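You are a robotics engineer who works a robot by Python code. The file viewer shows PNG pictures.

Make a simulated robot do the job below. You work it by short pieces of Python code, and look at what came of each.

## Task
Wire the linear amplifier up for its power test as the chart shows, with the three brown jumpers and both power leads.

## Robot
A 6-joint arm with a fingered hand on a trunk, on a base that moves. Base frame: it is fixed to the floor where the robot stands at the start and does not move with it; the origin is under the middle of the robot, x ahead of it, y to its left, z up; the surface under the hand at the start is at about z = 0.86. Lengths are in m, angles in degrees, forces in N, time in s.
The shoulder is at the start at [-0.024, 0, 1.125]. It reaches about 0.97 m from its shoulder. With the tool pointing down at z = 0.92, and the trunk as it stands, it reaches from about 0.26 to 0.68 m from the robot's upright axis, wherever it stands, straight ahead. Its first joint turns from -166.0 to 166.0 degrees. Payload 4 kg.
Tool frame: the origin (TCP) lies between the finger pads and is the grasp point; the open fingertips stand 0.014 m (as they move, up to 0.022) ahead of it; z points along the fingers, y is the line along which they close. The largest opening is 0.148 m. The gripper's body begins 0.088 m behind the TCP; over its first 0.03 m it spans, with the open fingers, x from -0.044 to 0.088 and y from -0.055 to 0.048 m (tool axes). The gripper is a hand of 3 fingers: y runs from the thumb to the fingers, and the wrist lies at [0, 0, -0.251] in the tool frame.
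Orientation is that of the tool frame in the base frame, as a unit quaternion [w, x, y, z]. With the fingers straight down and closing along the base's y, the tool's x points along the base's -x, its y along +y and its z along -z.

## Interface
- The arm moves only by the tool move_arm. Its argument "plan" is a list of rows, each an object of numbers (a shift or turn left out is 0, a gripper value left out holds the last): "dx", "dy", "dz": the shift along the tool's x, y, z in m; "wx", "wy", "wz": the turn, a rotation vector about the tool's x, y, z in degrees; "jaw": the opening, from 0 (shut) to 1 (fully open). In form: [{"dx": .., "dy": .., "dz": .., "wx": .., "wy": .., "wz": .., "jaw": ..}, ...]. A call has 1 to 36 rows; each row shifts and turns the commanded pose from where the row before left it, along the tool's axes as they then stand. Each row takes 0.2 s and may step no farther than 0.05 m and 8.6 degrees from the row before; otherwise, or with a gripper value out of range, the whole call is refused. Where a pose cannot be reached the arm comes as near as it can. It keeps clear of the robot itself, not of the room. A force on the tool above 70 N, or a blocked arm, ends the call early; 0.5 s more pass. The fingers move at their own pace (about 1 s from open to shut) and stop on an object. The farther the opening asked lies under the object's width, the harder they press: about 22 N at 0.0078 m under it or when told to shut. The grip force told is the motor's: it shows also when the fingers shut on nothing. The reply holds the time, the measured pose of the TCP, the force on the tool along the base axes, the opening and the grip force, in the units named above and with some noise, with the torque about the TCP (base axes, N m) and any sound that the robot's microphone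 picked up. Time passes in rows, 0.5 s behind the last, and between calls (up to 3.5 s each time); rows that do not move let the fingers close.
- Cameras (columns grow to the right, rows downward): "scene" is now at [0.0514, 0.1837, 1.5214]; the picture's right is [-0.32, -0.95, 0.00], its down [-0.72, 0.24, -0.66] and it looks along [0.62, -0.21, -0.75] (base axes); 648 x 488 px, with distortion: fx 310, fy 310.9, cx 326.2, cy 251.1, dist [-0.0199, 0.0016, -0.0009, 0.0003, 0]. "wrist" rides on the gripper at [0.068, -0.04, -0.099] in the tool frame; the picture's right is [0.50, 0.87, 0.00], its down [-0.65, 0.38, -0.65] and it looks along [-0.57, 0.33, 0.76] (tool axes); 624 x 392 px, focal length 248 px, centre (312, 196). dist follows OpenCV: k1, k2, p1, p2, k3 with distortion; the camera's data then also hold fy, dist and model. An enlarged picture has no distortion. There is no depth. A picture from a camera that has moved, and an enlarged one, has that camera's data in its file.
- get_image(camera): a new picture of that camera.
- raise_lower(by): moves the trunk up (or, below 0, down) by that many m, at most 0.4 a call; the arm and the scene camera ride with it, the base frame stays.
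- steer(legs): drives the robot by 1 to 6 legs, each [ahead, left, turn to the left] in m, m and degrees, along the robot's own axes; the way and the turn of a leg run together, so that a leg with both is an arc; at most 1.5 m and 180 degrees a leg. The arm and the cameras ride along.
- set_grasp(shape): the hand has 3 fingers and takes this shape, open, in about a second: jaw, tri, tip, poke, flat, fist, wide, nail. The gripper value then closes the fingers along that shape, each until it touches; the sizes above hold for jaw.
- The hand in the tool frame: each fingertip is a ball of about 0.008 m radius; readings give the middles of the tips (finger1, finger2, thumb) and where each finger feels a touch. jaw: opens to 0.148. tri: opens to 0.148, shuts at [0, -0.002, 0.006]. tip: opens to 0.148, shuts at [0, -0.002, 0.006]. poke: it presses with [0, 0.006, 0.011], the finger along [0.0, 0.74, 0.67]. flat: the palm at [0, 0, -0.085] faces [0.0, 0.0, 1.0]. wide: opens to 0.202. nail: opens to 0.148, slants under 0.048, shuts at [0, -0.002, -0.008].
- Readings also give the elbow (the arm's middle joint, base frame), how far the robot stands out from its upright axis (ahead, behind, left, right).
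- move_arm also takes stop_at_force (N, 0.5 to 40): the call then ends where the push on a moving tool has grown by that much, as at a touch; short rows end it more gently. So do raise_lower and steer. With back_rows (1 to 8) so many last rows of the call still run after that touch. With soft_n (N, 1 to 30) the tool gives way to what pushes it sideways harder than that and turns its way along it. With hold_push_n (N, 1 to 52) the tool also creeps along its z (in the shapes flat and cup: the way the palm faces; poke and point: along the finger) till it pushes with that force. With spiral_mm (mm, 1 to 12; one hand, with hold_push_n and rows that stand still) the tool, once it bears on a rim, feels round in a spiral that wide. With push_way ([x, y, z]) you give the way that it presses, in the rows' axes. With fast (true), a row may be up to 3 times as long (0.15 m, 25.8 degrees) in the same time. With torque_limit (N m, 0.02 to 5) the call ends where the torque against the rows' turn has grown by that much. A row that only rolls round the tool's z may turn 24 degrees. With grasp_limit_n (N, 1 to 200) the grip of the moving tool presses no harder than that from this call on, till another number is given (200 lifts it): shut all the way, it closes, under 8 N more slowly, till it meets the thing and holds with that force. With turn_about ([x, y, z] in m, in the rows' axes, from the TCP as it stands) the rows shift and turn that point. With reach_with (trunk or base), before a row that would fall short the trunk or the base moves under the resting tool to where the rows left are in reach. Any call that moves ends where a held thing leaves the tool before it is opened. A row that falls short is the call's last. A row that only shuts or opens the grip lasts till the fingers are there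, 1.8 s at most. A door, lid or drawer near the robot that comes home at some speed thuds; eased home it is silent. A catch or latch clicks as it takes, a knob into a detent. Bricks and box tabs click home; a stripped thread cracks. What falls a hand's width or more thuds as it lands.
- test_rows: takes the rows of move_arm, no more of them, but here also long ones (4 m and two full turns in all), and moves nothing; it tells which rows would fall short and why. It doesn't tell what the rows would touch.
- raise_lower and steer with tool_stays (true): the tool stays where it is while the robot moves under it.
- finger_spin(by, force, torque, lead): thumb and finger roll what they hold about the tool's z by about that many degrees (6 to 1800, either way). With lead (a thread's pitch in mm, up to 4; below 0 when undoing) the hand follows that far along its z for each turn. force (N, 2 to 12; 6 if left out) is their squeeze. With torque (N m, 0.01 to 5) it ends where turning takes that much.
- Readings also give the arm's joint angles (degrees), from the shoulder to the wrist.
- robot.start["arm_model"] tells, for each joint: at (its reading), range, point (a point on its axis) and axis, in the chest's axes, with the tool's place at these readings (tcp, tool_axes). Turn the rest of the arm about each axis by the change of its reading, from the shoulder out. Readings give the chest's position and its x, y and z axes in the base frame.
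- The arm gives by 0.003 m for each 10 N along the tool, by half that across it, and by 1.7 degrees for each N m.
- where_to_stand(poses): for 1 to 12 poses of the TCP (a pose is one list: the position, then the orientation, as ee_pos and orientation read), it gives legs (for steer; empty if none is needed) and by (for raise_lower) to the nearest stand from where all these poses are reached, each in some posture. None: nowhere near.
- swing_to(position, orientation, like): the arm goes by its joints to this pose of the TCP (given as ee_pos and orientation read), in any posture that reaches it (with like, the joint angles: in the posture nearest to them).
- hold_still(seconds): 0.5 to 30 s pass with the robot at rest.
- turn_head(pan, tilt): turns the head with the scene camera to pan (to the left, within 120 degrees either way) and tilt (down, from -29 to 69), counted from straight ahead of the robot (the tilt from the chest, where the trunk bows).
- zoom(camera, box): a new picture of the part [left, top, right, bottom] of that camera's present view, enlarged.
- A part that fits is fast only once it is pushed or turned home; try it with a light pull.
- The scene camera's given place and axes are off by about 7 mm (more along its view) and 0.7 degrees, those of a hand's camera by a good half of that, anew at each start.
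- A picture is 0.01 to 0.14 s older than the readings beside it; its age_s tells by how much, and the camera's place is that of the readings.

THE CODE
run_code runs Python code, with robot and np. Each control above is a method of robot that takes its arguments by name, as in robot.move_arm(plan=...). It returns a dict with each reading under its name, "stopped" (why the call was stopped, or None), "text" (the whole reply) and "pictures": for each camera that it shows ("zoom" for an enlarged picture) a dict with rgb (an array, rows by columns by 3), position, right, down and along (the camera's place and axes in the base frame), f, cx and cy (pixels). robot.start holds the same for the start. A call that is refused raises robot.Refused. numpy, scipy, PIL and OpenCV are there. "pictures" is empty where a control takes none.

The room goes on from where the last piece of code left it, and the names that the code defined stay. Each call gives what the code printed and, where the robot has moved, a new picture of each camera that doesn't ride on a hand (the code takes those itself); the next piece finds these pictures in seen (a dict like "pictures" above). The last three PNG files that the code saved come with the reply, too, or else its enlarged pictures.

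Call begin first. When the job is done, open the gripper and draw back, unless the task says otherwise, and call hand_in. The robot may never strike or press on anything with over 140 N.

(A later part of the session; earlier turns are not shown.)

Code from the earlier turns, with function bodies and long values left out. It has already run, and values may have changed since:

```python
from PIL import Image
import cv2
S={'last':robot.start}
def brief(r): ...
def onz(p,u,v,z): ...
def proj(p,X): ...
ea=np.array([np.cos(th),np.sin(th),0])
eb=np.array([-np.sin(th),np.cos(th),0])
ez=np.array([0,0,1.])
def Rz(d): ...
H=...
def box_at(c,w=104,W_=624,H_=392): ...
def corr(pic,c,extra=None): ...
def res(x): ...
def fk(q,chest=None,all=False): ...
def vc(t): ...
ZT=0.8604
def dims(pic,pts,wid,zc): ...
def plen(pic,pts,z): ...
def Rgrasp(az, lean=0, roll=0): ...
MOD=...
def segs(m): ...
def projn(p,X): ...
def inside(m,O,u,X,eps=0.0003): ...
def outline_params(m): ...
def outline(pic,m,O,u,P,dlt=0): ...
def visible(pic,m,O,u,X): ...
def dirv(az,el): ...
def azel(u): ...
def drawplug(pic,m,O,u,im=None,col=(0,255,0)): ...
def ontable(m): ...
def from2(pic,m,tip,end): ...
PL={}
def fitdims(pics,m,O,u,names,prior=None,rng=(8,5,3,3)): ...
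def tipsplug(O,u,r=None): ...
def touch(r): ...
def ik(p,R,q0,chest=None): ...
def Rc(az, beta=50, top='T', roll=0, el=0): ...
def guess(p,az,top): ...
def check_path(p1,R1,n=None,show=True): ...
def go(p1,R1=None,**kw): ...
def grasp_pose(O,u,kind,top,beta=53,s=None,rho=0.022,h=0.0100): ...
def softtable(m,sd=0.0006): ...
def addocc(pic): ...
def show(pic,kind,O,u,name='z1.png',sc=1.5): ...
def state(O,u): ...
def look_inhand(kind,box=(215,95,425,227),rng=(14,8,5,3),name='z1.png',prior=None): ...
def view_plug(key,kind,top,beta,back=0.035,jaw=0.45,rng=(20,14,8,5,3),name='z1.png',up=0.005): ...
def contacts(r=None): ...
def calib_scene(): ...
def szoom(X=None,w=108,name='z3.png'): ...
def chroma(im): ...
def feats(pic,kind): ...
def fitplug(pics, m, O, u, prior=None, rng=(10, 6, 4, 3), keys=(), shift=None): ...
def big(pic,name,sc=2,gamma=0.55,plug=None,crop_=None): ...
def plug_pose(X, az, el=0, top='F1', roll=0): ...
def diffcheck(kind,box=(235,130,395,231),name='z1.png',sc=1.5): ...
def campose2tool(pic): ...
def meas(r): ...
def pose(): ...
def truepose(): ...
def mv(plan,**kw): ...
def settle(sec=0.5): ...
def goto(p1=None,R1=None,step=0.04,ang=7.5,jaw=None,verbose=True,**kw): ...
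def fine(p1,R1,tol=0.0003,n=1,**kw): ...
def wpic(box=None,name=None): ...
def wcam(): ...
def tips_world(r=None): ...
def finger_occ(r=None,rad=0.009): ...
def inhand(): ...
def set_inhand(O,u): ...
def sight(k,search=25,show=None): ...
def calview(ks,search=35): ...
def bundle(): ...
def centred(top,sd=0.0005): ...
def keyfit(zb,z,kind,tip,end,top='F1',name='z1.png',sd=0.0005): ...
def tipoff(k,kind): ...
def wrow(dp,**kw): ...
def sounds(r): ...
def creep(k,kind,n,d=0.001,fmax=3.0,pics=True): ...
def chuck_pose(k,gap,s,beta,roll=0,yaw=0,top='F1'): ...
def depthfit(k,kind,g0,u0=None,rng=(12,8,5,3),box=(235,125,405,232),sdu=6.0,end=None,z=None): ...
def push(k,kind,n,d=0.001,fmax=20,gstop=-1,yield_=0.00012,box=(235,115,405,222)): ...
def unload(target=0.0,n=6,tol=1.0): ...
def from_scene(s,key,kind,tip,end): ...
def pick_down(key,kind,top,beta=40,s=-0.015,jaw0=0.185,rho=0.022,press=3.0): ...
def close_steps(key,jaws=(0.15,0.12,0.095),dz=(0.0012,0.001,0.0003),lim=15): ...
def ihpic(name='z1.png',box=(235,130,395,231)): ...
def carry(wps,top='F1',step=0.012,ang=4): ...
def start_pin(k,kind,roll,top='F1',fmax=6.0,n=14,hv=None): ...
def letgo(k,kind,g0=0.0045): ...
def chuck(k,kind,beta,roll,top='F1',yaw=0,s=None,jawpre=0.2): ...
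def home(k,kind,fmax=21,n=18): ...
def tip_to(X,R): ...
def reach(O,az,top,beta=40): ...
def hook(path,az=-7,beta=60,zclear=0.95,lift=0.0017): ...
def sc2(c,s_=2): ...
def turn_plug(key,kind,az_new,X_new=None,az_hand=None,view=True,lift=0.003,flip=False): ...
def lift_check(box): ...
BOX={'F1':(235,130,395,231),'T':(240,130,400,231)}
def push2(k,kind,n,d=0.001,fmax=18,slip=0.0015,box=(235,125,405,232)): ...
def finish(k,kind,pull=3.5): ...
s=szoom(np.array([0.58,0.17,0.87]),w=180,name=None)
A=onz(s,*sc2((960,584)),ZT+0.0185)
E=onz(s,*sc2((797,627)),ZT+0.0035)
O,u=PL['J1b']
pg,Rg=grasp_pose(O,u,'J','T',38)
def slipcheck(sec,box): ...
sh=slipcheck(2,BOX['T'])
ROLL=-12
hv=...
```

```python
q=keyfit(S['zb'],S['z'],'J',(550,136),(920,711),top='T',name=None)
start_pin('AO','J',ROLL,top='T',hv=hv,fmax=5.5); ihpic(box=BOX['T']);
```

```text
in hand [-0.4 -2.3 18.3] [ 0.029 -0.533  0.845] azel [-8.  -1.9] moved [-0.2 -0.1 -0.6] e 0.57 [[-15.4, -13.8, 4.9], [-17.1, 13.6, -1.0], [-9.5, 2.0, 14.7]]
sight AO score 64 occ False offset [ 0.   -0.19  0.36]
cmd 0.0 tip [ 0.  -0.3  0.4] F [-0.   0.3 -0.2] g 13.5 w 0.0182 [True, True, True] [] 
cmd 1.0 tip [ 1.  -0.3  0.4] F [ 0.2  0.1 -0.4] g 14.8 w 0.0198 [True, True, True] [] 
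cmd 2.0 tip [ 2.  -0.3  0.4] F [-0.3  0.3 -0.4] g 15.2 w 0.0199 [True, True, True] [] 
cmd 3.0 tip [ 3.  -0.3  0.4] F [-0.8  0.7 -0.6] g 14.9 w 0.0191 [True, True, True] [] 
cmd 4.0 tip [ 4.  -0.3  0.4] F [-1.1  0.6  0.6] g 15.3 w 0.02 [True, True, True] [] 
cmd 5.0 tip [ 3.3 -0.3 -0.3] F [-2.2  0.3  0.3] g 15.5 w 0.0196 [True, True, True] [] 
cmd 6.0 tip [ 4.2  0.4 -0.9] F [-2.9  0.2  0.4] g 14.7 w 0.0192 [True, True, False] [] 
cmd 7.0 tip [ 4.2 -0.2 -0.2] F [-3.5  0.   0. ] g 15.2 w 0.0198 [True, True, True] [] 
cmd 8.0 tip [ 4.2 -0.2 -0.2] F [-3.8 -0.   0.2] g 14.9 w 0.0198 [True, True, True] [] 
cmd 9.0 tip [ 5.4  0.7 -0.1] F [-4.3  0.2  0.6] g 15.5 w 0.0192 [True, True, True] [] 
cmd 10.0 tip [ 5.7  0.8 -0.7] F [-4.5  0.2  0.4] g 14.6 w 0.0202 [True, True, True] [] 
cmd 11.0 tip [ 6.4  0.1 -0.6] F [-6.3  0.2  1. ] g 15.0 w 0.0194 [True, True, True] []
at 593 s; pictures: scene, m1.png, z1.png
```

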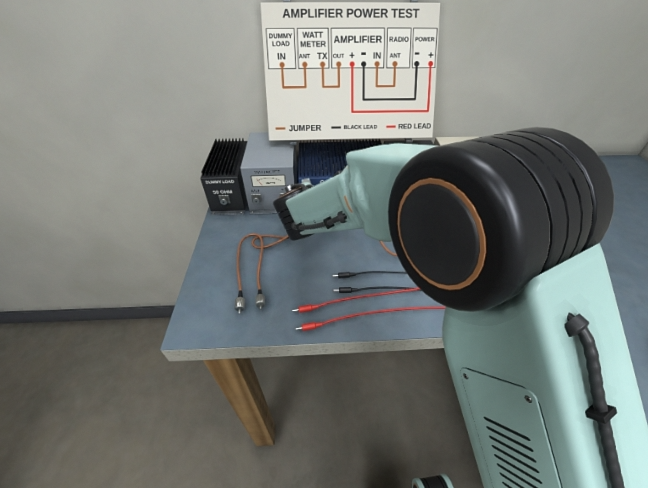

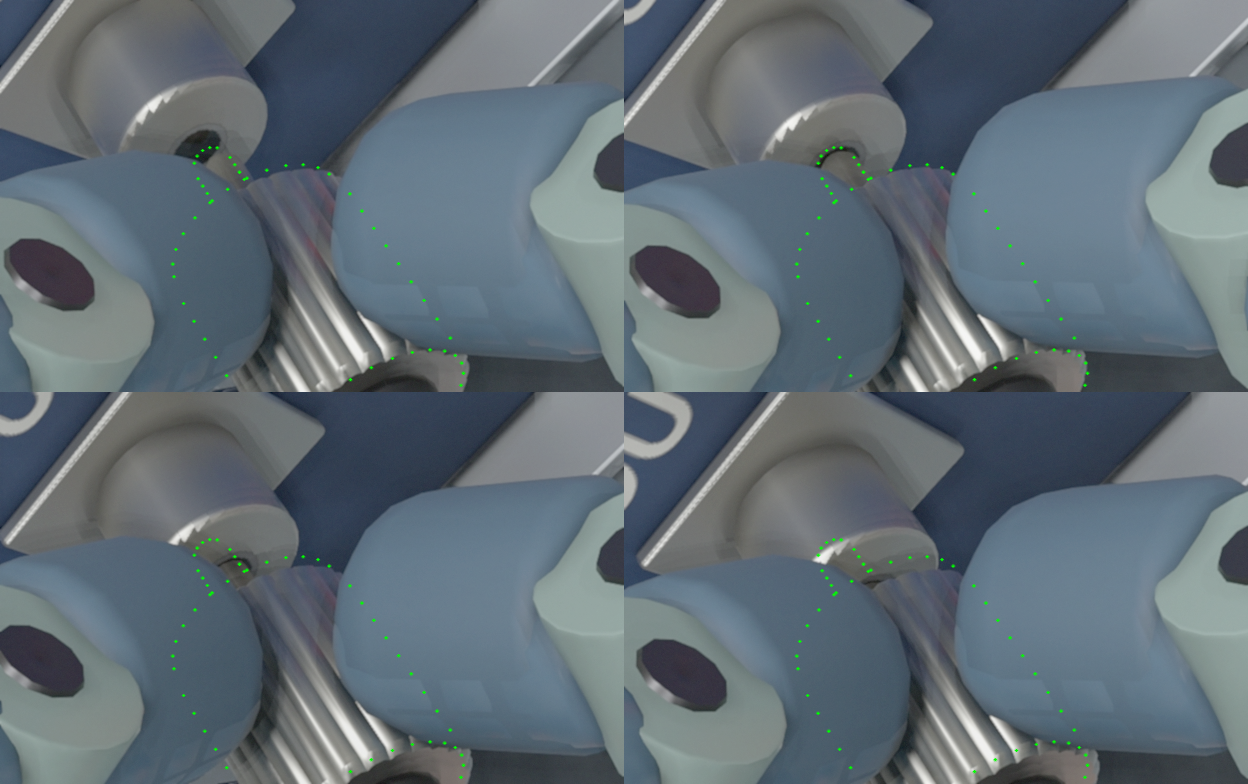

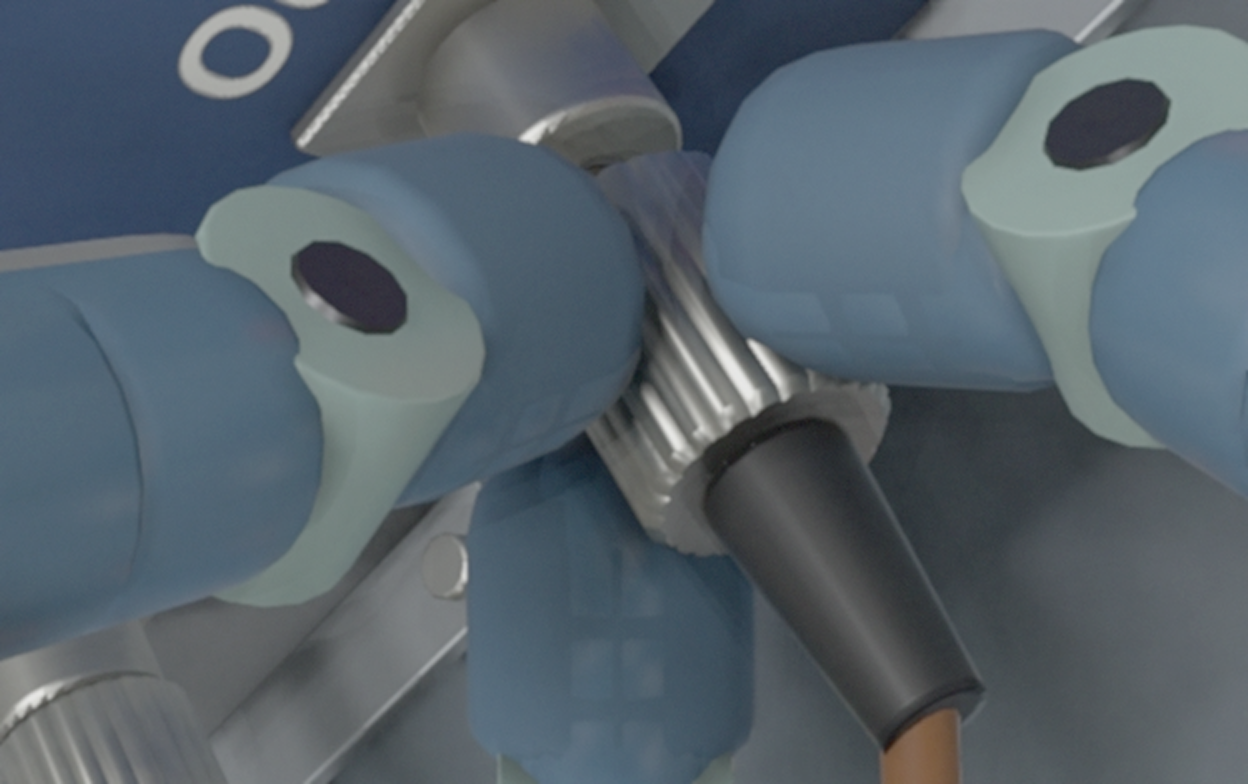

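```python
ok=push2('AO','J',14,slip=0.0018); print(ok)
if ok: finish('AO','J')
```

```text
front [-4.3  0.  -0.1] F [-7.   0.1  0.5] slip 0.3 (0.99) g 14.8 [1, 1, 1] [] 
front [-4.   0.3 -0.8] F [-7.6 -0.5 -0.4] slip 0.6 (0.99) g 15.0 [1, 1, 1] [] 
front [-2.9 -0.2 -0.6] F [-9.   0.4  0.3] slip 0.7 (0.99) g 15.0 [1, 1, 1] [] 
front [-2.3  1.4  0.5] F [-10.8  -0.2   0.2] slip 0.9 (0.99) g 14.7 [1, 1, 1] [] 
front [-1.7  1.9  1.6] F [-11.7   0.4   1. ] slip 1.4 (0.99) g 15.5 [1, 1, 1] [] 
front [-1.4  2.1  2.1] F [-12.6   0.8   0.6] slip 1.5 (0.99) g 14.9 [1, 1, 1] [] 
front [-0.6  2.   1.2] F [-13.7   0.3   0.2] slip 1.8 (0.99) g 14.4 [1, 1, 1] [] 
front [1.8 1.9 1.5] F [-10.7   0.4   0.8] slip 1.6 (0.97) g 15.1 [1, 1, 1] ['heard: snap'] 
True
seat F [-10.6506   0.7712  -0.01  ]
unload F [-0.9  0.1 -0.6] front [2.7 0.  0.1]
unload F [2.7 0.4 0.1] front [1.7 1.2 0.6]
unload F [0.4 0.4 0.4] front [ 1.5  0.5 -0.4]
final gap 0.2 [-7.4  2. ] 0.3
at 612 s; pictures: scene, m1.png, z1.png
```

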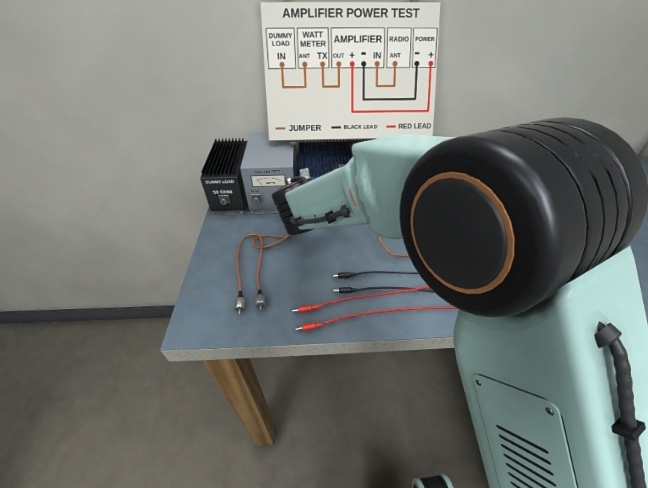

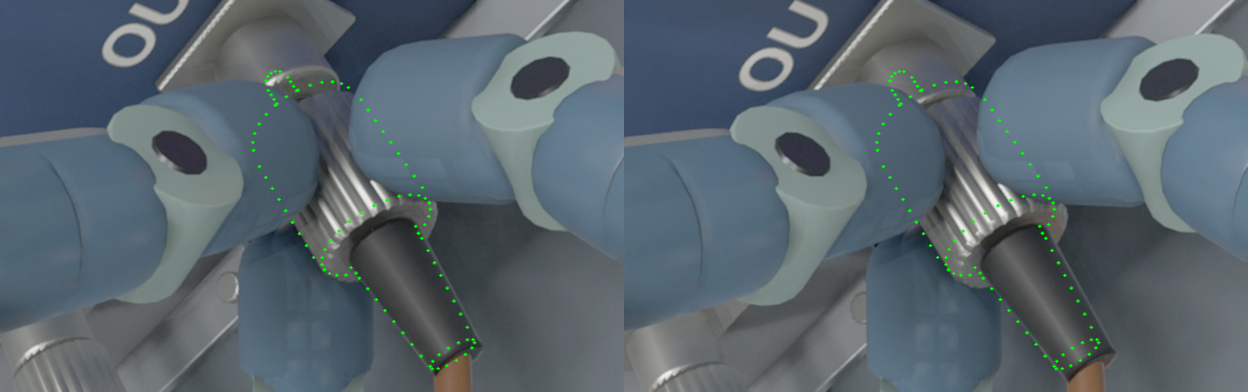

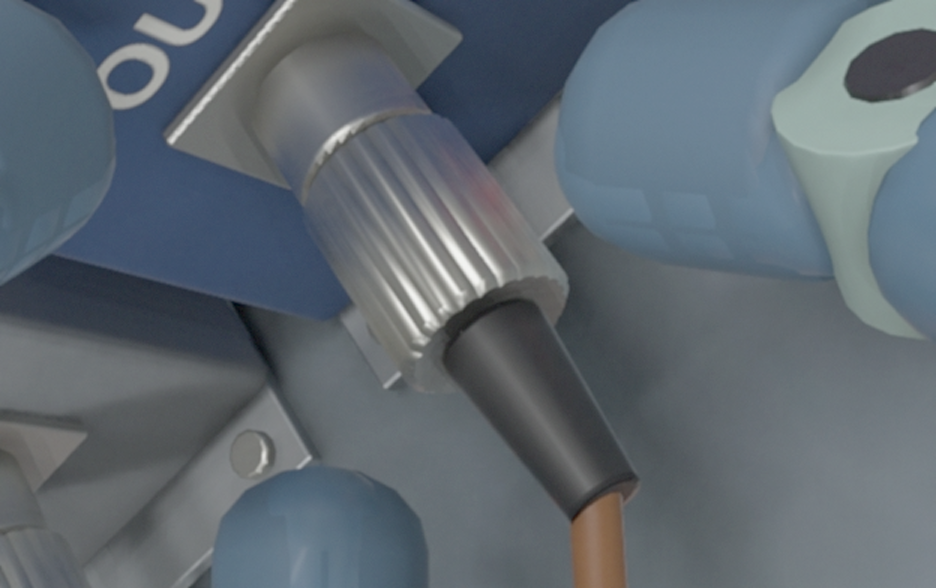

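```python
go(pose()[0]-0.04*ea+0.06*ez,step=0.015)
go([0.57,0.08,1.04],Rc(-30,70,'T'),step=0.03); go([0.55,-0.05,1.05],Rc(-60,88,'T'),step=0.03); settle()
s=szoom(np.array([0.56,0.21,0.87]),w=200,name=None); sb=big(s,'z3.png',2,gamma=0.8)
```

```text
at 617 s; pictures: scene, z3.png
```

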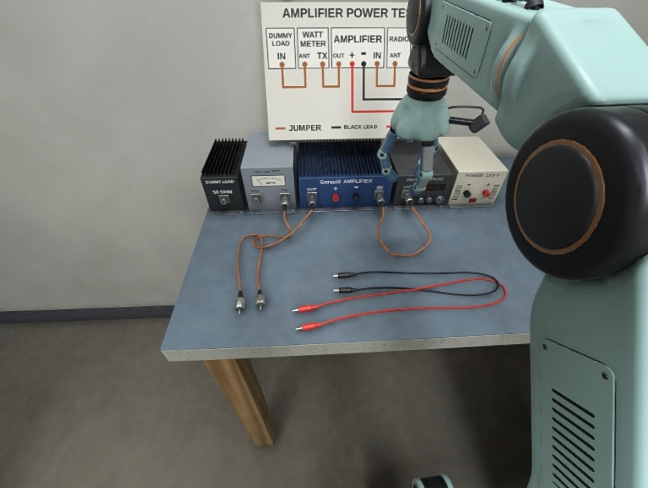

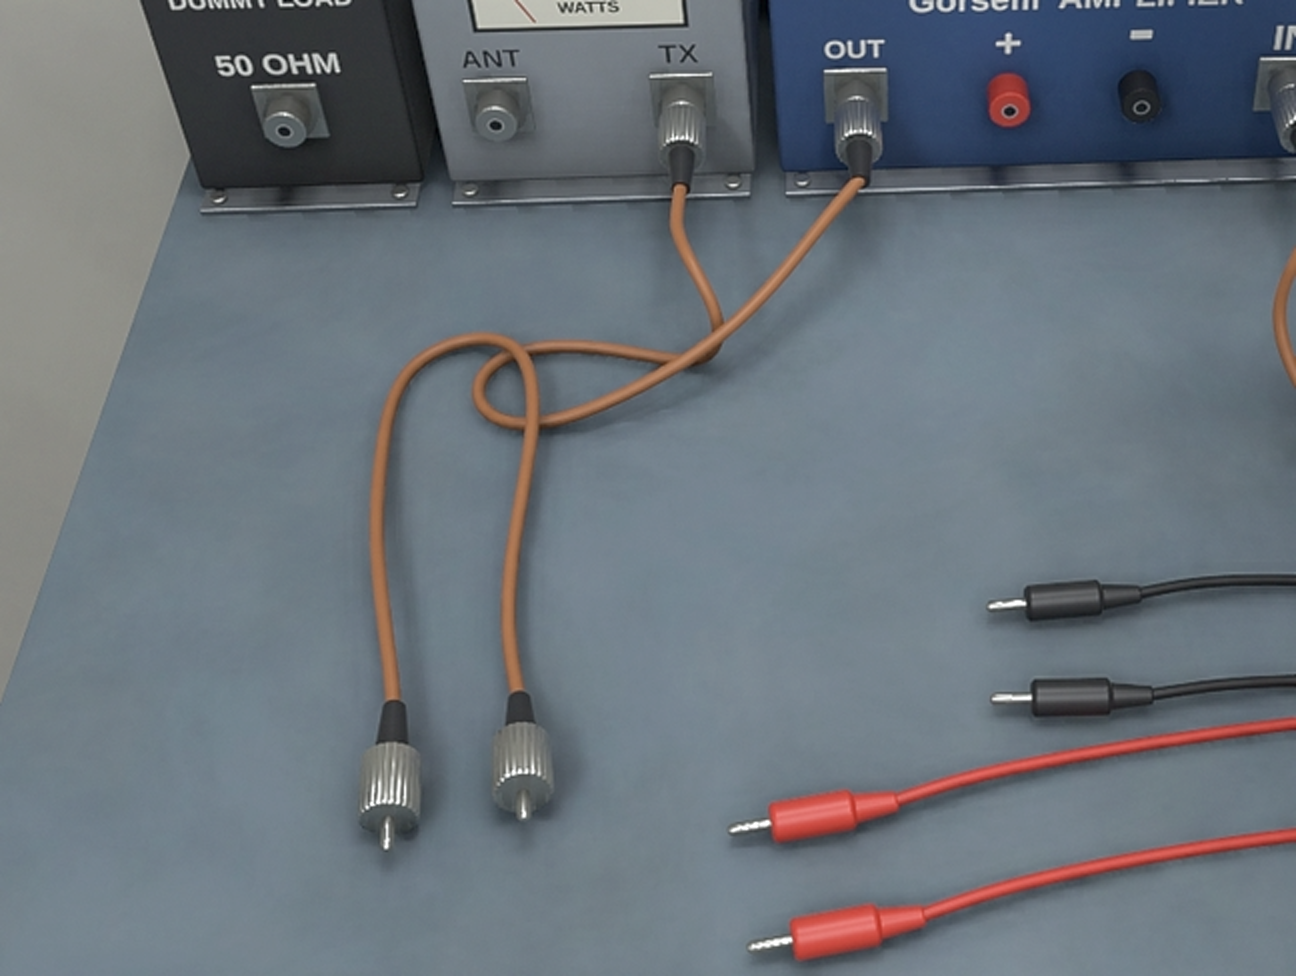

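```python
def lead_plug(key,kind,wps,az_hand,flip=False,lift=0.003,jaw0=None):
    m=MOD[kind]; O,u=PL[key]; az=az_hand; fl=(-180 if az_hand>0 else 180) if flip else 0
    Rg=Rgrasp(az+fl)
    def tcp_for(O,u):
        C=O-(m['L']/2+0.0005)*u; p=C+Rg@np.array([0,0.007 if kind=='J' else 0.006,0]); p[2]=ZT+0.0158; return p
    p=tcp_for(O,u); go(p+[0,0,0.08],Rg,step=0.025,jaw=0.45); fine(p+[0,0,0.035],Rg,step=0.015)
    z=addocc(wpic(box_at(proj(wcam(),O-0.015*u),170))); O,u,e=fitplug([z],m,O,u,softtable(m),rng=(16,12,8,5,3)); print(key,O,np.round(azel(u),1),round(e,2)); PL[key]=(O,u); show(z,kind,O,u,'z1.png',1)
    az+=(azel(u)[0]-az+180)%360-180; Rg=Rgrasp(az+fl); p=tcp_for(O,u)
    mv([{'jaw':jaw0 or (0.28 if kind=='J' else 0.25)}]); fine(p+[0,0,0.02],Rg,step=0.01)
    r=goto(p,Rg,step=0.003,stop_at_force=4,verbose=False)
    if r['stopped']: brief(r)
    mv([{'jaw':0.2}],grasp_limit_n=6); r=mv([wrow([0,0,-0.001],jaw=0.0),{},{}],grasp_limit_n=6); set_inhand(O,u); state(O,u)
    goto(pose()[0]+[0,0,lift],step=0.002,verbose=False)
    p0,R0=pose(); E=O-(m['L']+m['bl'])*u
    for x,y,a in wps:
        r=go(np.array([x,y,E[2]])+Rz(a-az)@(p0-E),Rz(a-az)@R0,step=0.008,ang=5)
        if r['stopped']: break
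    goto(pose()[0]-[0,0,lift-0.001],step=0.002,verbose=False); state(*inhand()); PL[key]=inhand()
    mv([{'jaw':0.22},{'jaw':0.28},{},{}]); goto(pose()[0]+[0,0,0.03],step=0.008,verbose=False); settle()
    O,u=PL[key]; z=addocc(wpic(box_at(proj(wcam(),O-0.015*u),220))); O,u,e=fitplug([z],m,O,u,softtable(m),rng=(20,14,8,5,3)); PL[key]=(O,u); print('left at',O,np.round(azel(u),1),round(e,2)); show(z,kind,O,u,'z2.png',1)
from_scene(s,'J3a','J',sc2((387,850)),sc2((392,704)))
for O_,az_ in [((0.56,0.342),-7),((0.56,0.342),10)]: reach(O_,az_,'T')
go([0.48,0.2,1.02],Rgrasp(-3),step=0.03)
lead_plug('J3a','J',[(0.465,0.302,135),(0.460,0.322,90),(0.475,0.342,45),(0.512,0.346,0)],177,flip=True)
```

```text
J3a [0.439  0.2973 0.8693] [178.5  -1.8] 0.0537 0.25
(0.56, 0.342) -7 T [([-45.0, 28.0, 95.0, -82.0, 44.0, -69.0], 0.0), ([-46.0, 23.0, 93.0, -76.0, 46.0, -77.0], 0.0)]
(0.56, 0.342) 10 T [([-40.0, 22.0, 104.0, -98.0, 28.0, -67.0], 0.0), ([-41.0, 18.0, 102.0, -85.0, 28.0, -82.0], 0.0)]
J3a [0.439  0.2972 0.8687] [178.  -1.] 0.51
w 0.0198 g 3.7 ['mean force: [0.12, 0.07, 0.09]', 'touch: [[0.0103, 0.0069, 0.0065], [-0.0116, 0.0046, 0.0058], [-0.0002, -0.0115, 0.0067]]']
[[3.2, -15.6, 0.5], [-27.8, -16.7, 0.7], [-11.4, 10.0, 0.5]]
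w 0.0191 g 3.6 ['mean force: [-0.28, -0.2, -0.12]', 'touch: [[0.0103, 0.0058, 0.0059], [-0.0117, 0.0043, 0.0067], [0.0, -0.0118, 0.0057]]']
[[4.0, -16.3, 0.9], [-26.8, -16.2, 0.9], [-10.5, 10.7, -0.1]]
left at [0.5535 0.3432 0.8685] [ 1.6 -0.5] 0.48
at 647 s; pictures: scene, z1.png, z2.png
```

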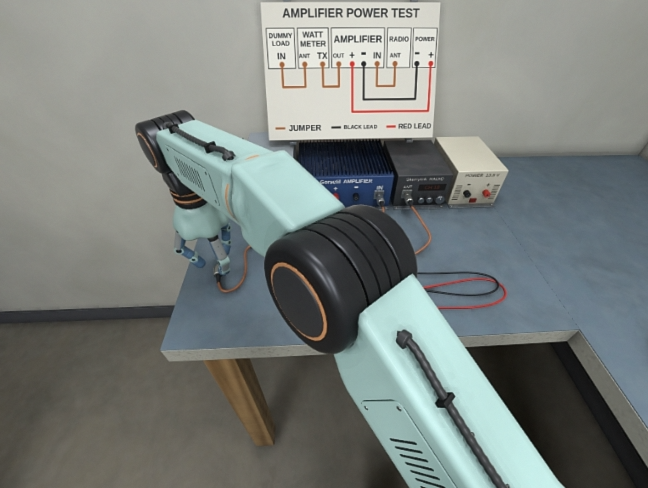

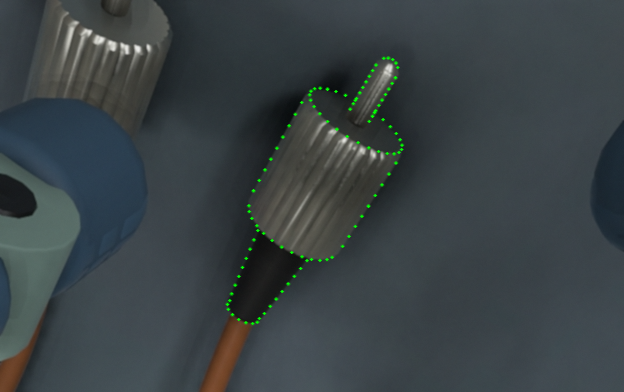

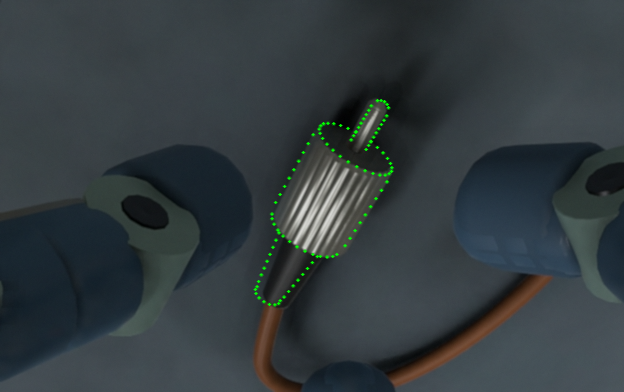

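```python
go([0.50,0.30,1.0],step=0.02)
for a in (-90,0,60): go([0.50,0.28,1.0],Rgrasp(a),step=0.03,ang=8)
O,u=PL['J3a']; pg,Rg=grasp_pose(O,u,'J','T',38)
go(pg-Rg[:,2]*0.035+[0,0,0.06],Rc(azel(u)[0]-10,65,'T'),step=0.025,ang=6,jaw=0.45); go(pg-Rg[:,2]*0.035+[0,0,0.04],Rg,step=0.025,ang=6)
z=view_plug('J3a','J','T',38,up=0.012,rng=(20,14,8,5,3),name='z2.png'); wpic(name='z1.png');
```

```text
J3a [0.5543 0.3446 0.8683] [4.67   1.8235] 0.36 [-46.7, 18.6, 0.0, 106.2, -90.3, 39.5, -66.0]
at 661 s; pictures: scene, z2.png, z1.png
```

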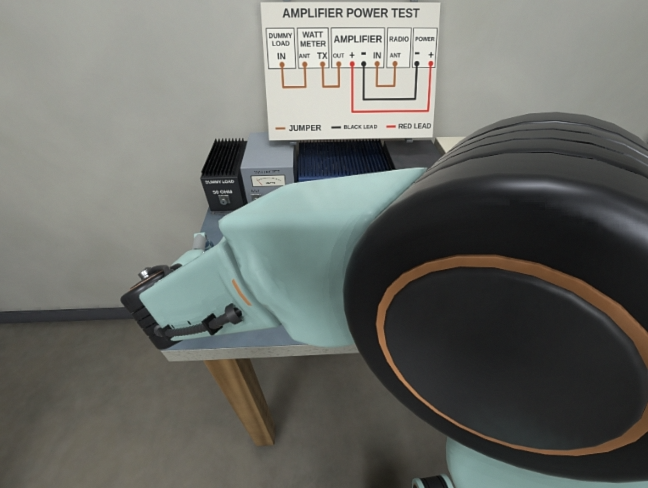

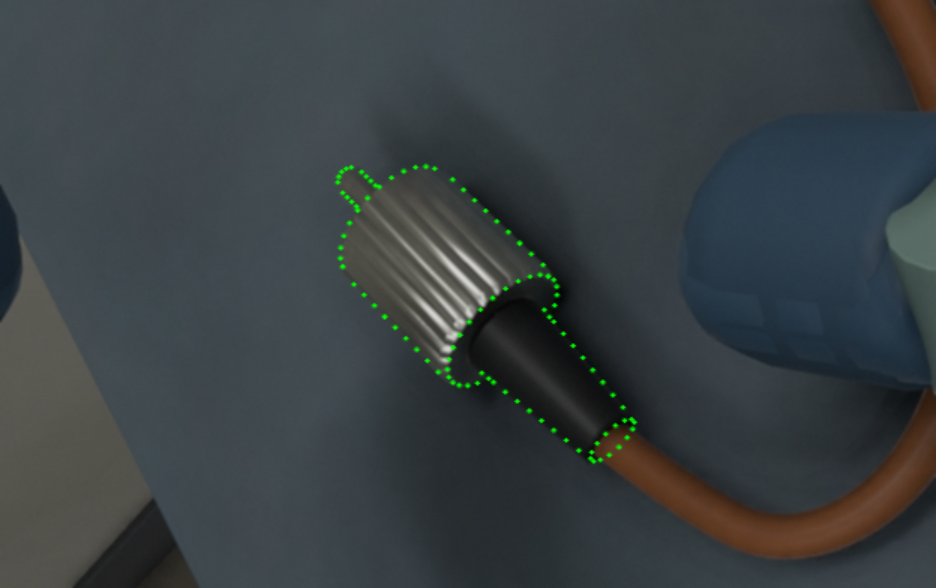

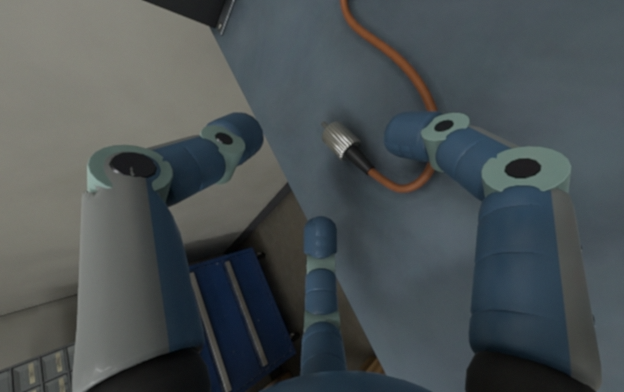

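```python
pick_down('J3a','J','T',beta=38,s=-0.0155,jaw0=0.185,press=3); close_steps('J3a',dz=(0.0012,0.001,0.0003)); lift_check(BOX['T']); slipcheck(1.5,BOX['T'])
```

```text
w 0.0277 g 0.0 ['mean force: [-0.56, 0.68, 5.12]', 'touch: [[0.022, 0.0176, 0.0107], [-0.0229, 0.0167, 0.0111], -]']
[[-16.6, -18.6, 0.1], [-17.2, 18.3, 0.2], [3.9, 0.1, 25.1]]
w 0.0226 g 0.1 ['mean force: [-0.39, 0.49, 0.05]', 'touch: [[0.0137, 0.011, 0.0076], [-0.014, 0.0109, 0.008], -]']
[[-15.8, -16.8, -1.0], [-15.8, 15.5, 0.4], [0.2, 0.2, 19.5]]
w 0.0214 g 9.2 ['mean force: [-0.34, -0.13, 0.08]', 'touch: [[0.0081, 0.0054, 0.0037], [-0.0086, 0.0052, 0.0043], [0.0001, -0.0071, 0.0064]]']
[[-14.5, -14.8, 2.2], [-15.1, 13.3, 1.9], [-6.4, -0.5, 16.9]]
w 0.02 g 15.0 ['mean force: [0.21, 0.22, 2.47]', 'touch: [[0.009, 0.0045, 0.0035], [-0.0087, 0.0058, 0.0046], [0.0006, -0.0058, 0.0056]]']
[[-15.7, -14.3, 1.1], [-15.8, 13.3, 1.6], [-7.0, 0.5, 15.4]]
w 0.0193 g 14.8 ['mean force: [-0.03, 0.04, -0.17]', 'touch: [[0.009, 0.0058, 0.0032], [-0.0093, 0.0056, 0.0042], [0.0008, -0.0058, 0.0063]]']
[[-15.5, -14.8, 0.4], [-16.6, 13.5, 0.4], [-7.0, 0.0, 13.4]]
w 0.0192 g 15.1 ['mean force: [0.14, -0.02, -0.17]', 'touch: [[0.0091, 0.0056, 0.0039], [-0.0081, 0.006, 0.0035], [0.0006, -0.0056, 0.0072]]']
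[[-15.6, -14.7, 0.4], [-16.2, 12.0, 0.9], [-6.3, -0.4, 13.8]]
[[-16.1, -9.4, 1.2], [-16.7, 7.8, 1.1], [-6.4, -0.9, 7.7]]
creep mm 0.12 0.98 12.3 [[0.0087, 0.0067, 0.0042], [-0.0083, 0.0063, 0.0047], [0.0004, -0.0066, 0.0084]]
at 684 s; pictures: scene, z1.png
```

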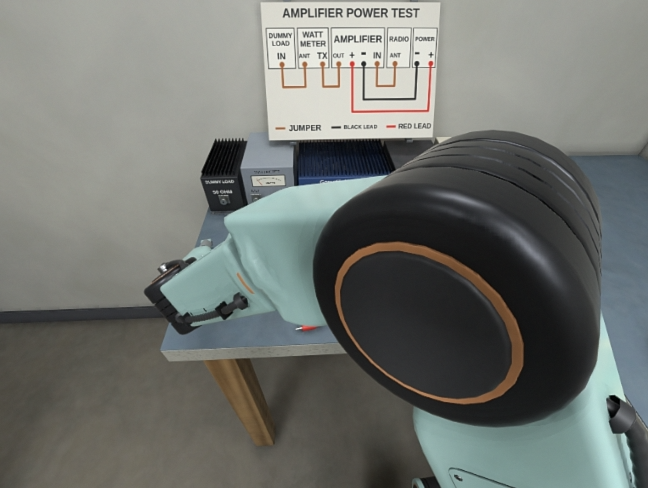

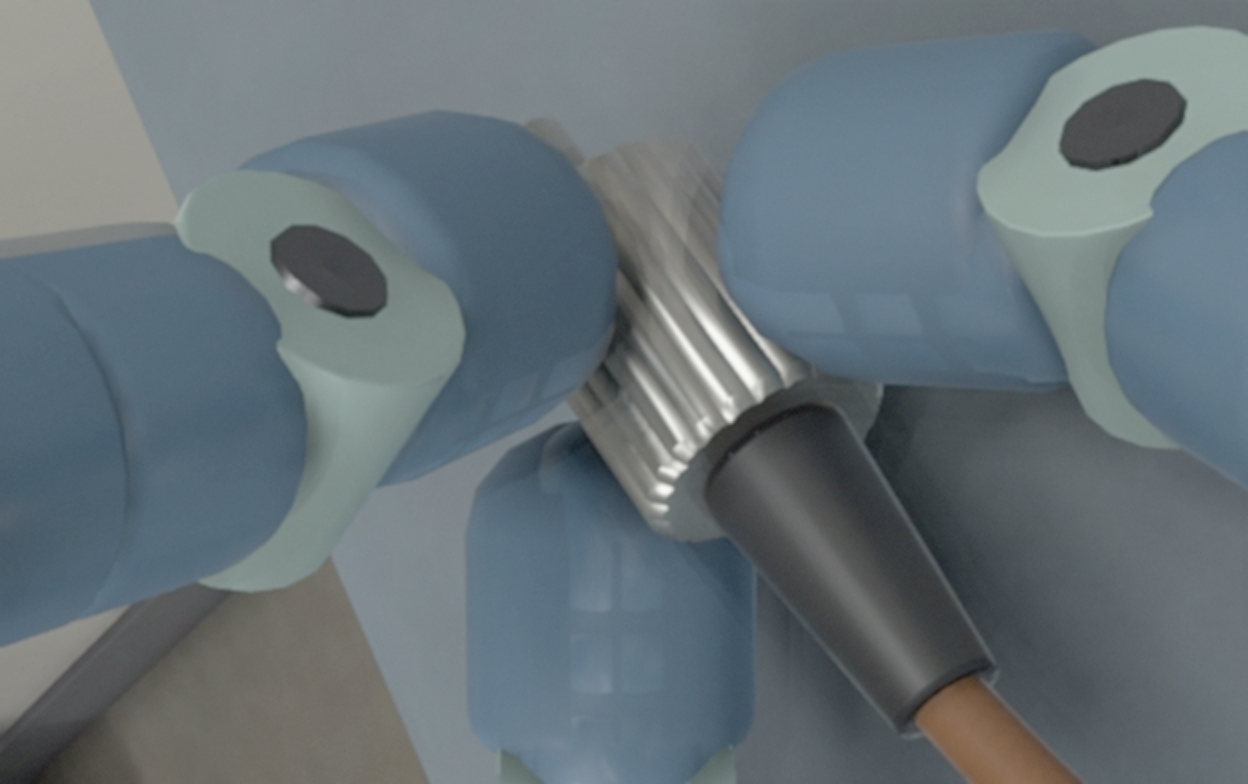

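```python
q=keyfit(S['zb'],S['z'],'J',(545,138),(947,700),top='T',name=None)
ROLL=0
ok=carry([([0.62,0.345,0.90],-3,0),(H['DL']-0.035*ea-0.004*ez-0.006*eb,-7.2,ROLL)],top='T',step=0.01,ang=4)
hv,sc_,im=sight('DL'); Image.fromarray(im).save('z2.png'); ihpic(box=BOX['T']);
```

```text
in hand [-0.6 -2.3 18.3] [ 0.007 -0.57   0.821] azel [ 4.3 -3.1] moved [-0.   0.4 -1.9] e 0.49 [[-15.8, -15.1, 1.1], [-16.6, 12.6, 1.6], [-6.1, -1.2, 16.1]]
carried [-36.0, 39.3, 0.0, 69.2, -76.3, 39.3, -86.7] 13.4 [-0.12, 0.31, -0.39] [[0.0089, 0.0059, 0.0034], [-0.0082, 0.0065, 0.0045], [-0.0003, -0.0068, 0.0068]]
sight DL score 86 occ False offset [ 0.    0.56 -0.08]
at 688 s; pictures: scene, z2.png, z1.png
```

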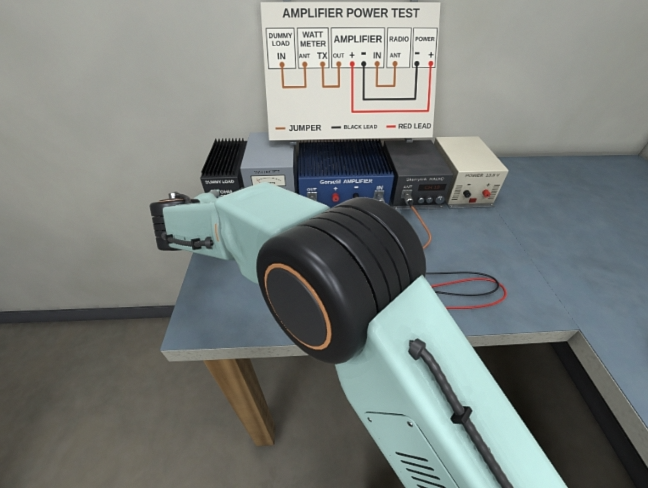

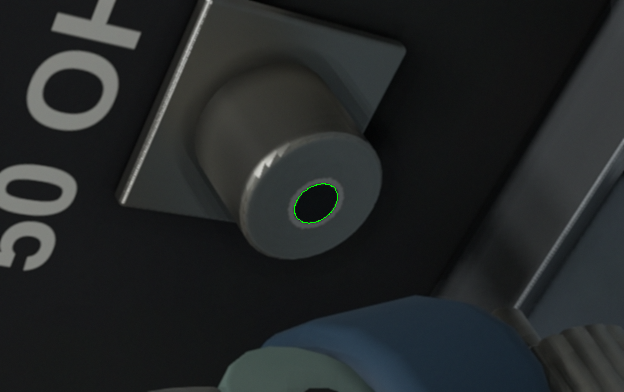

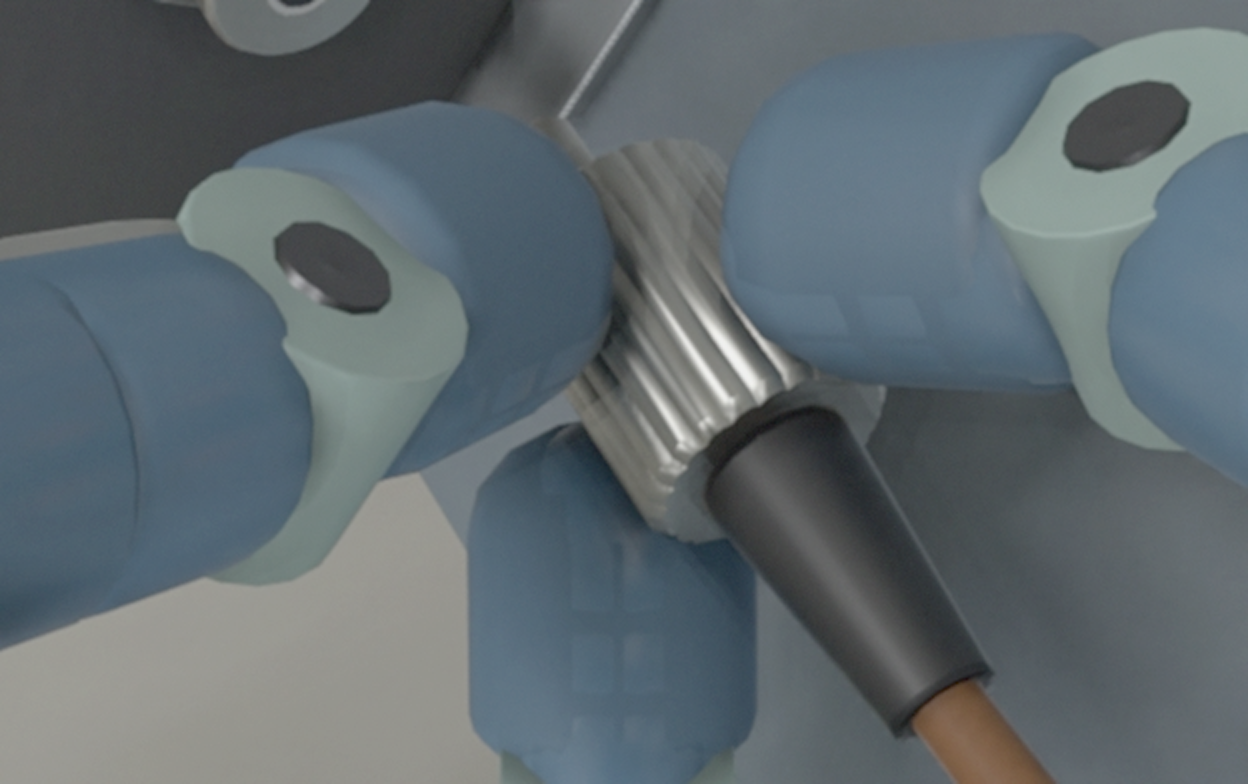

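```python
q=keyfit(S['zb'],S['z'],'J',(551,137),(945,703),top='T',name=None)
def entered(k,kind): return tipoff(k,kind)[0]>4.5
start_pin('DL','J',ROLL,top='T',hv=hv,fmax=5.5)
import shutil; shutil.copy('m1.png','m0.png')
if entered('DL','J'):
    ok=push2('DL','J',14,slip=0.002); print(ok)
    if ok: finish('DL','J')
```

```text
in hand [-0.5 -2.  18.4] [ 0.018 -0.561  0.827] azel [-7.8 -0.7] moved [-0.  -0.2 -0.3] e 0.43 [[-15.6, -15.1, 1.2], [-16.2, 11.3, 1.6], [-6.7, -0.6, 16.4]]
sight DL score 52 occ False offset [-0.    0.97 -0.64]
cmd -0.0 tip [-0.   0.8 -0.4] F [-0.2 -0.3 -0.5] g 15.1 w 0.0191 [True, True, True] [] 
cmd 1.0 tip [ 1.   0.8 -0.4] F [ 0.2 -0.  -0.1] g 14.2 w 0.0191 [True, True, True] [] 
cmd 2.0 tip [ 2.   0.8 -0.4] F [-0.7 -0.3 -1.4] g 15.1 w 0.0197 [True, True, True] [] 
cmd 3.0 tip [ 3.   0.8 -0.4] F [-1.1  0.2 -0.6] g 13.0 w 0.0184 [True, True, True] [] 
cmd 4.0 tip [ 4.   0.8 -0.4] F [-1.8  0.1 -0.3] g 14.2 w 0.0194 [True, True, True] [] 
cmd 5.0 tip [3.7 1.7 0.7] F [-2.8 -0.1 -0.5] g 15.0 w 0.0191 [True, True, True] [] 
cmd 6.0 tip [4.8 1.1 1.3] F [-3.6 -0.1 -0.1] g 13.8 w 0.0188 [True, True, False] [] 
cmd 7.0 tip [4.9 1.3 0.7] F [-4.7 -0.1 -0.1] g 15.1 w 0.0203 [True, True, True] [] 
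cmd 8.0 tip [6.4 1.2 1.6] F [-6.  -0.5 -0.1] g 14.3 w 0.019 [True, True, True] [] 
front [-4.9  1.6  3.3] F [-7.  -0.2 -0.4] slip 0.3 (0.99) g 15.0 [1, 1, 1] [] 
front [-4.4  1.3  3. ] F [-8.2 -1.6  0.1] slip 0.6 (0.98) g 14.2 [1, 1, 1] [] 
front [-1.8  1.   2. ] F [-4.7  0.3 -0.1] slip 5.2 (0.78) g 12.3 [1, 1, 1] [] 
False
at 706 s; pictures: scene, m0.png, m1.png
```

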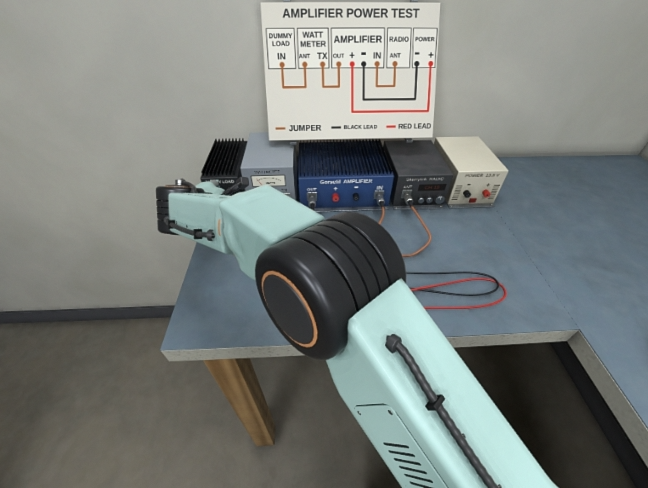

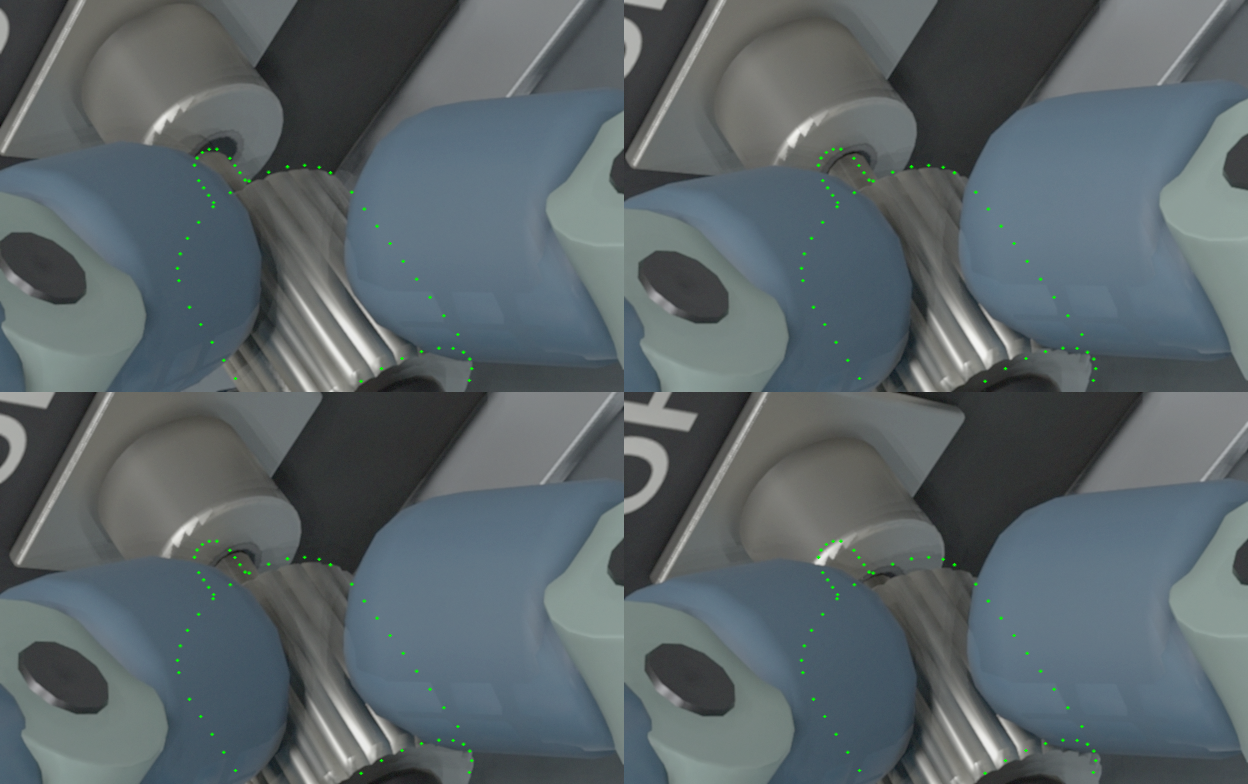

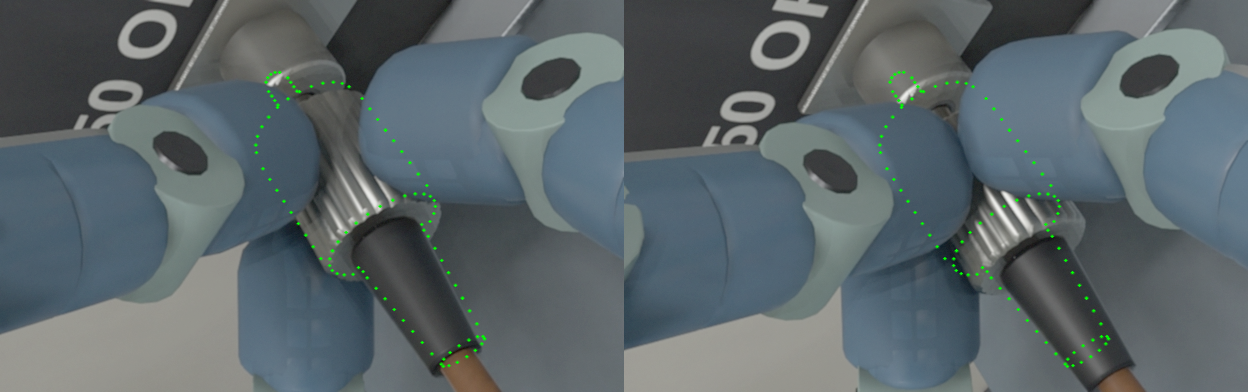

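```python
letgo('DL','J',g0=0.005)
for beta,roll in [(25,0),(22,0)]:
    print(beta,roll); check_path(*chuck_pose('DL',S['gap'],-0.014,beta,roll,0,'T'))
```

```text
gap 5.1 [-9.5  7.6] 0.39
25 0
path ok min [-36.  42.  64. -94.  39. -85.   0.] max [-35.  44.  67. -80.  41. -72.   0.] end [-36.  44.  67. -94.  41. -72.   0.]
22 0
path ok min [ -36.   42.   65. -100.   39.  -83.    0.] max [-35.  45.  68. -82.  43. -66.   0.] end [ -36.   45.   68. -100.   43.  -66.    0.]
at 710 s; pictures: scene, z1.png
```

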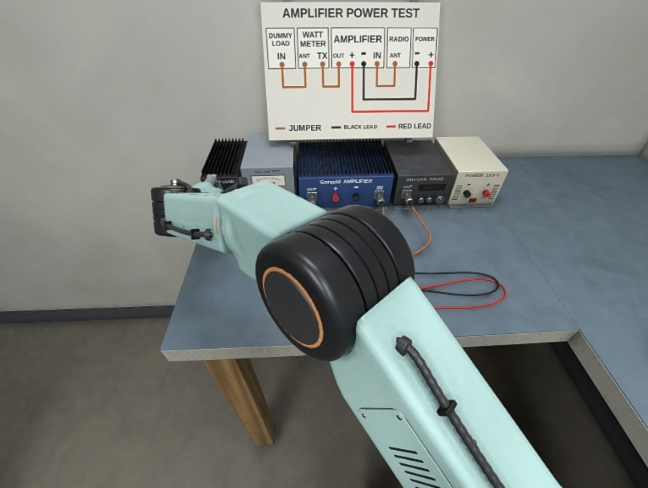

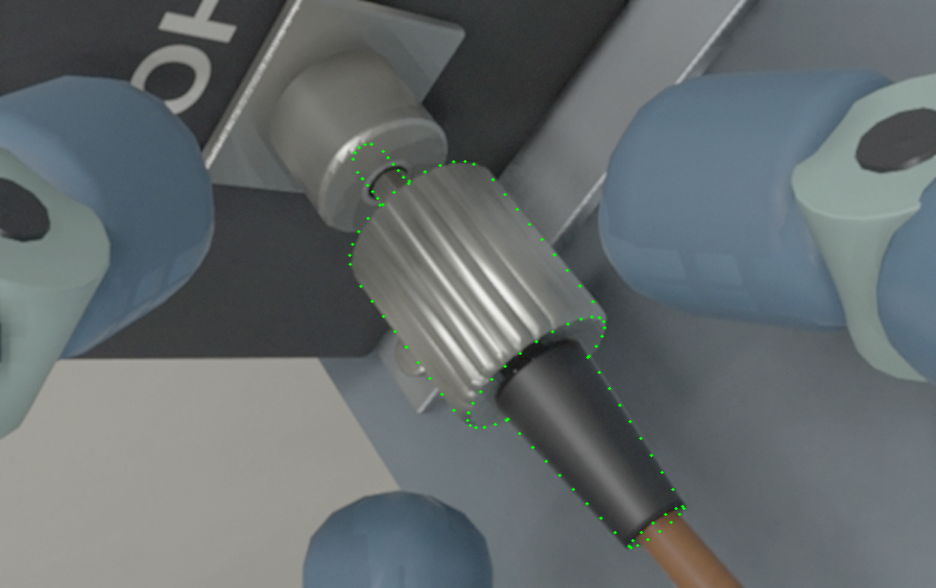

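```python
chuck('DL','J',25,0,top='T')
if home('DL','J'): finish('DL','J')
```

```text
w 0.0288 g 0.1 ['mean force: [0.18, -0.25, 0.32]']
[[-16.7, -21.4, -6.4], [-19.5, 17.3, -6.3], [0.1, -1.4, 22.2]]
w 0.0153 g 5.0 ['mean force: [-0.39, 0.24, 0.23]', 'touch: [[0.0092, 0.0052, 0.0052], [-0.0074, 0.0053, 0.0056], [0.0002, -0.0105, 0.0082]]']
[[-15.7, -15.4, -3.6], [-16.6, 12.0, -2.7], [-4.6, -1.4, 14.9]]
w 0.0164 g 22.0 ['mean force: [-0.56, 0.82, 2.74]', 'touch: [[0.0094, 0.0043, 0.0042], [-0.008, 0.0047, 0.0052], [0.0, -0.0092, 0.0058]]']
[[-15.2, -14.3, -3.0], [-16.0, 10.1, -3.1], [-5.4, -0.4, 15.3]]
F [-0.6584  0.7433  2.74  ]
cmd -3.8 front [-4.8  0.5  0.7] F [-2.1  0.2  0.9] T [-0.01 -0.03  0.  ] g 22.5 w 0.0165 [1, 1, 1] [] 
cmd -2.8 front [-4.7  0.5  0.5] F [-4.5  0.   1.5] T [ 0.01 -0.04 -0.01] g 21.8 w 0.0164 [1, 1, 1] [] 
cmd -1.8 front [-3.7 -0.1  0.8] F [-6.4 -0.5  1.4] T [ 0.01 -0.04 -0.01] g 22.1 w 0.0164 [1, 1, 1] [] 
cmd -0.8 front [-3.3 -0.1  1.2] F [-6.7 -0.   1. ] T [ 0.   -0.02 -0.03] g 22.0 w 0.0158 [1, 1, 1] [] 
cmd 0.2 front [-2.8 -0.7  0.8] F [-7.8  0.2  1. ] T [ 0.   -0.03  0.  ] g 22.5 w 0.0158 [1, 1, 1] [] 
cmd 1.2 front [-2.8  0.1  1.2] F [-9.3 -0.   1.8] T [ 0.04  0.02 -0.02] g 21.8 w 0.0158 [1, 1, 1] [] 
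cmd 2.2 front [-3.  -0.2  2. ] F [-10.7  -0.6   1.6] T [-0.01 -0.03 -0.03] g 21.8 w 0.0158 [1, 1, 1] [] 
cmd 3.2 front [-2.9 -0.1  2.3] F [-11.6  -0.5   1.2] T [-0.01  0.02 -0.02] g 21.9 w 0.0158 [1, 1, 1] [] 
cmd 4.2 front [-2.3 -0.8  3.2] F [-13.1  -0.2   1. ] T [-0.01  0.01 -0.03] g 21.9 w 0.0156 [1, 1, 1] [] 
cmd 5.2 front [ 0.5 -0.8  3.8] F [-9.9 -0.1  0.6] T [-0.01  0.02 -0.02] g 21.8 w 0.0155 [1, 1, 1] ['heard: snap'] 
seat F [-10.3808   0.2308   1.72  ]
unload F [-0.9  0.9  0.6] front [ 1.5 -0.1  1.7]
unload F [ 4.4  0.7 -0.8] front [0.1 0.3 2.2]
unload F [0.9 0.5 0.1] front [0.3 0.3 1.9]
final gap -0.5 [-9.4  1.7] 0.42
at 741 s; pictures: scene, m1.png, z1.png
```

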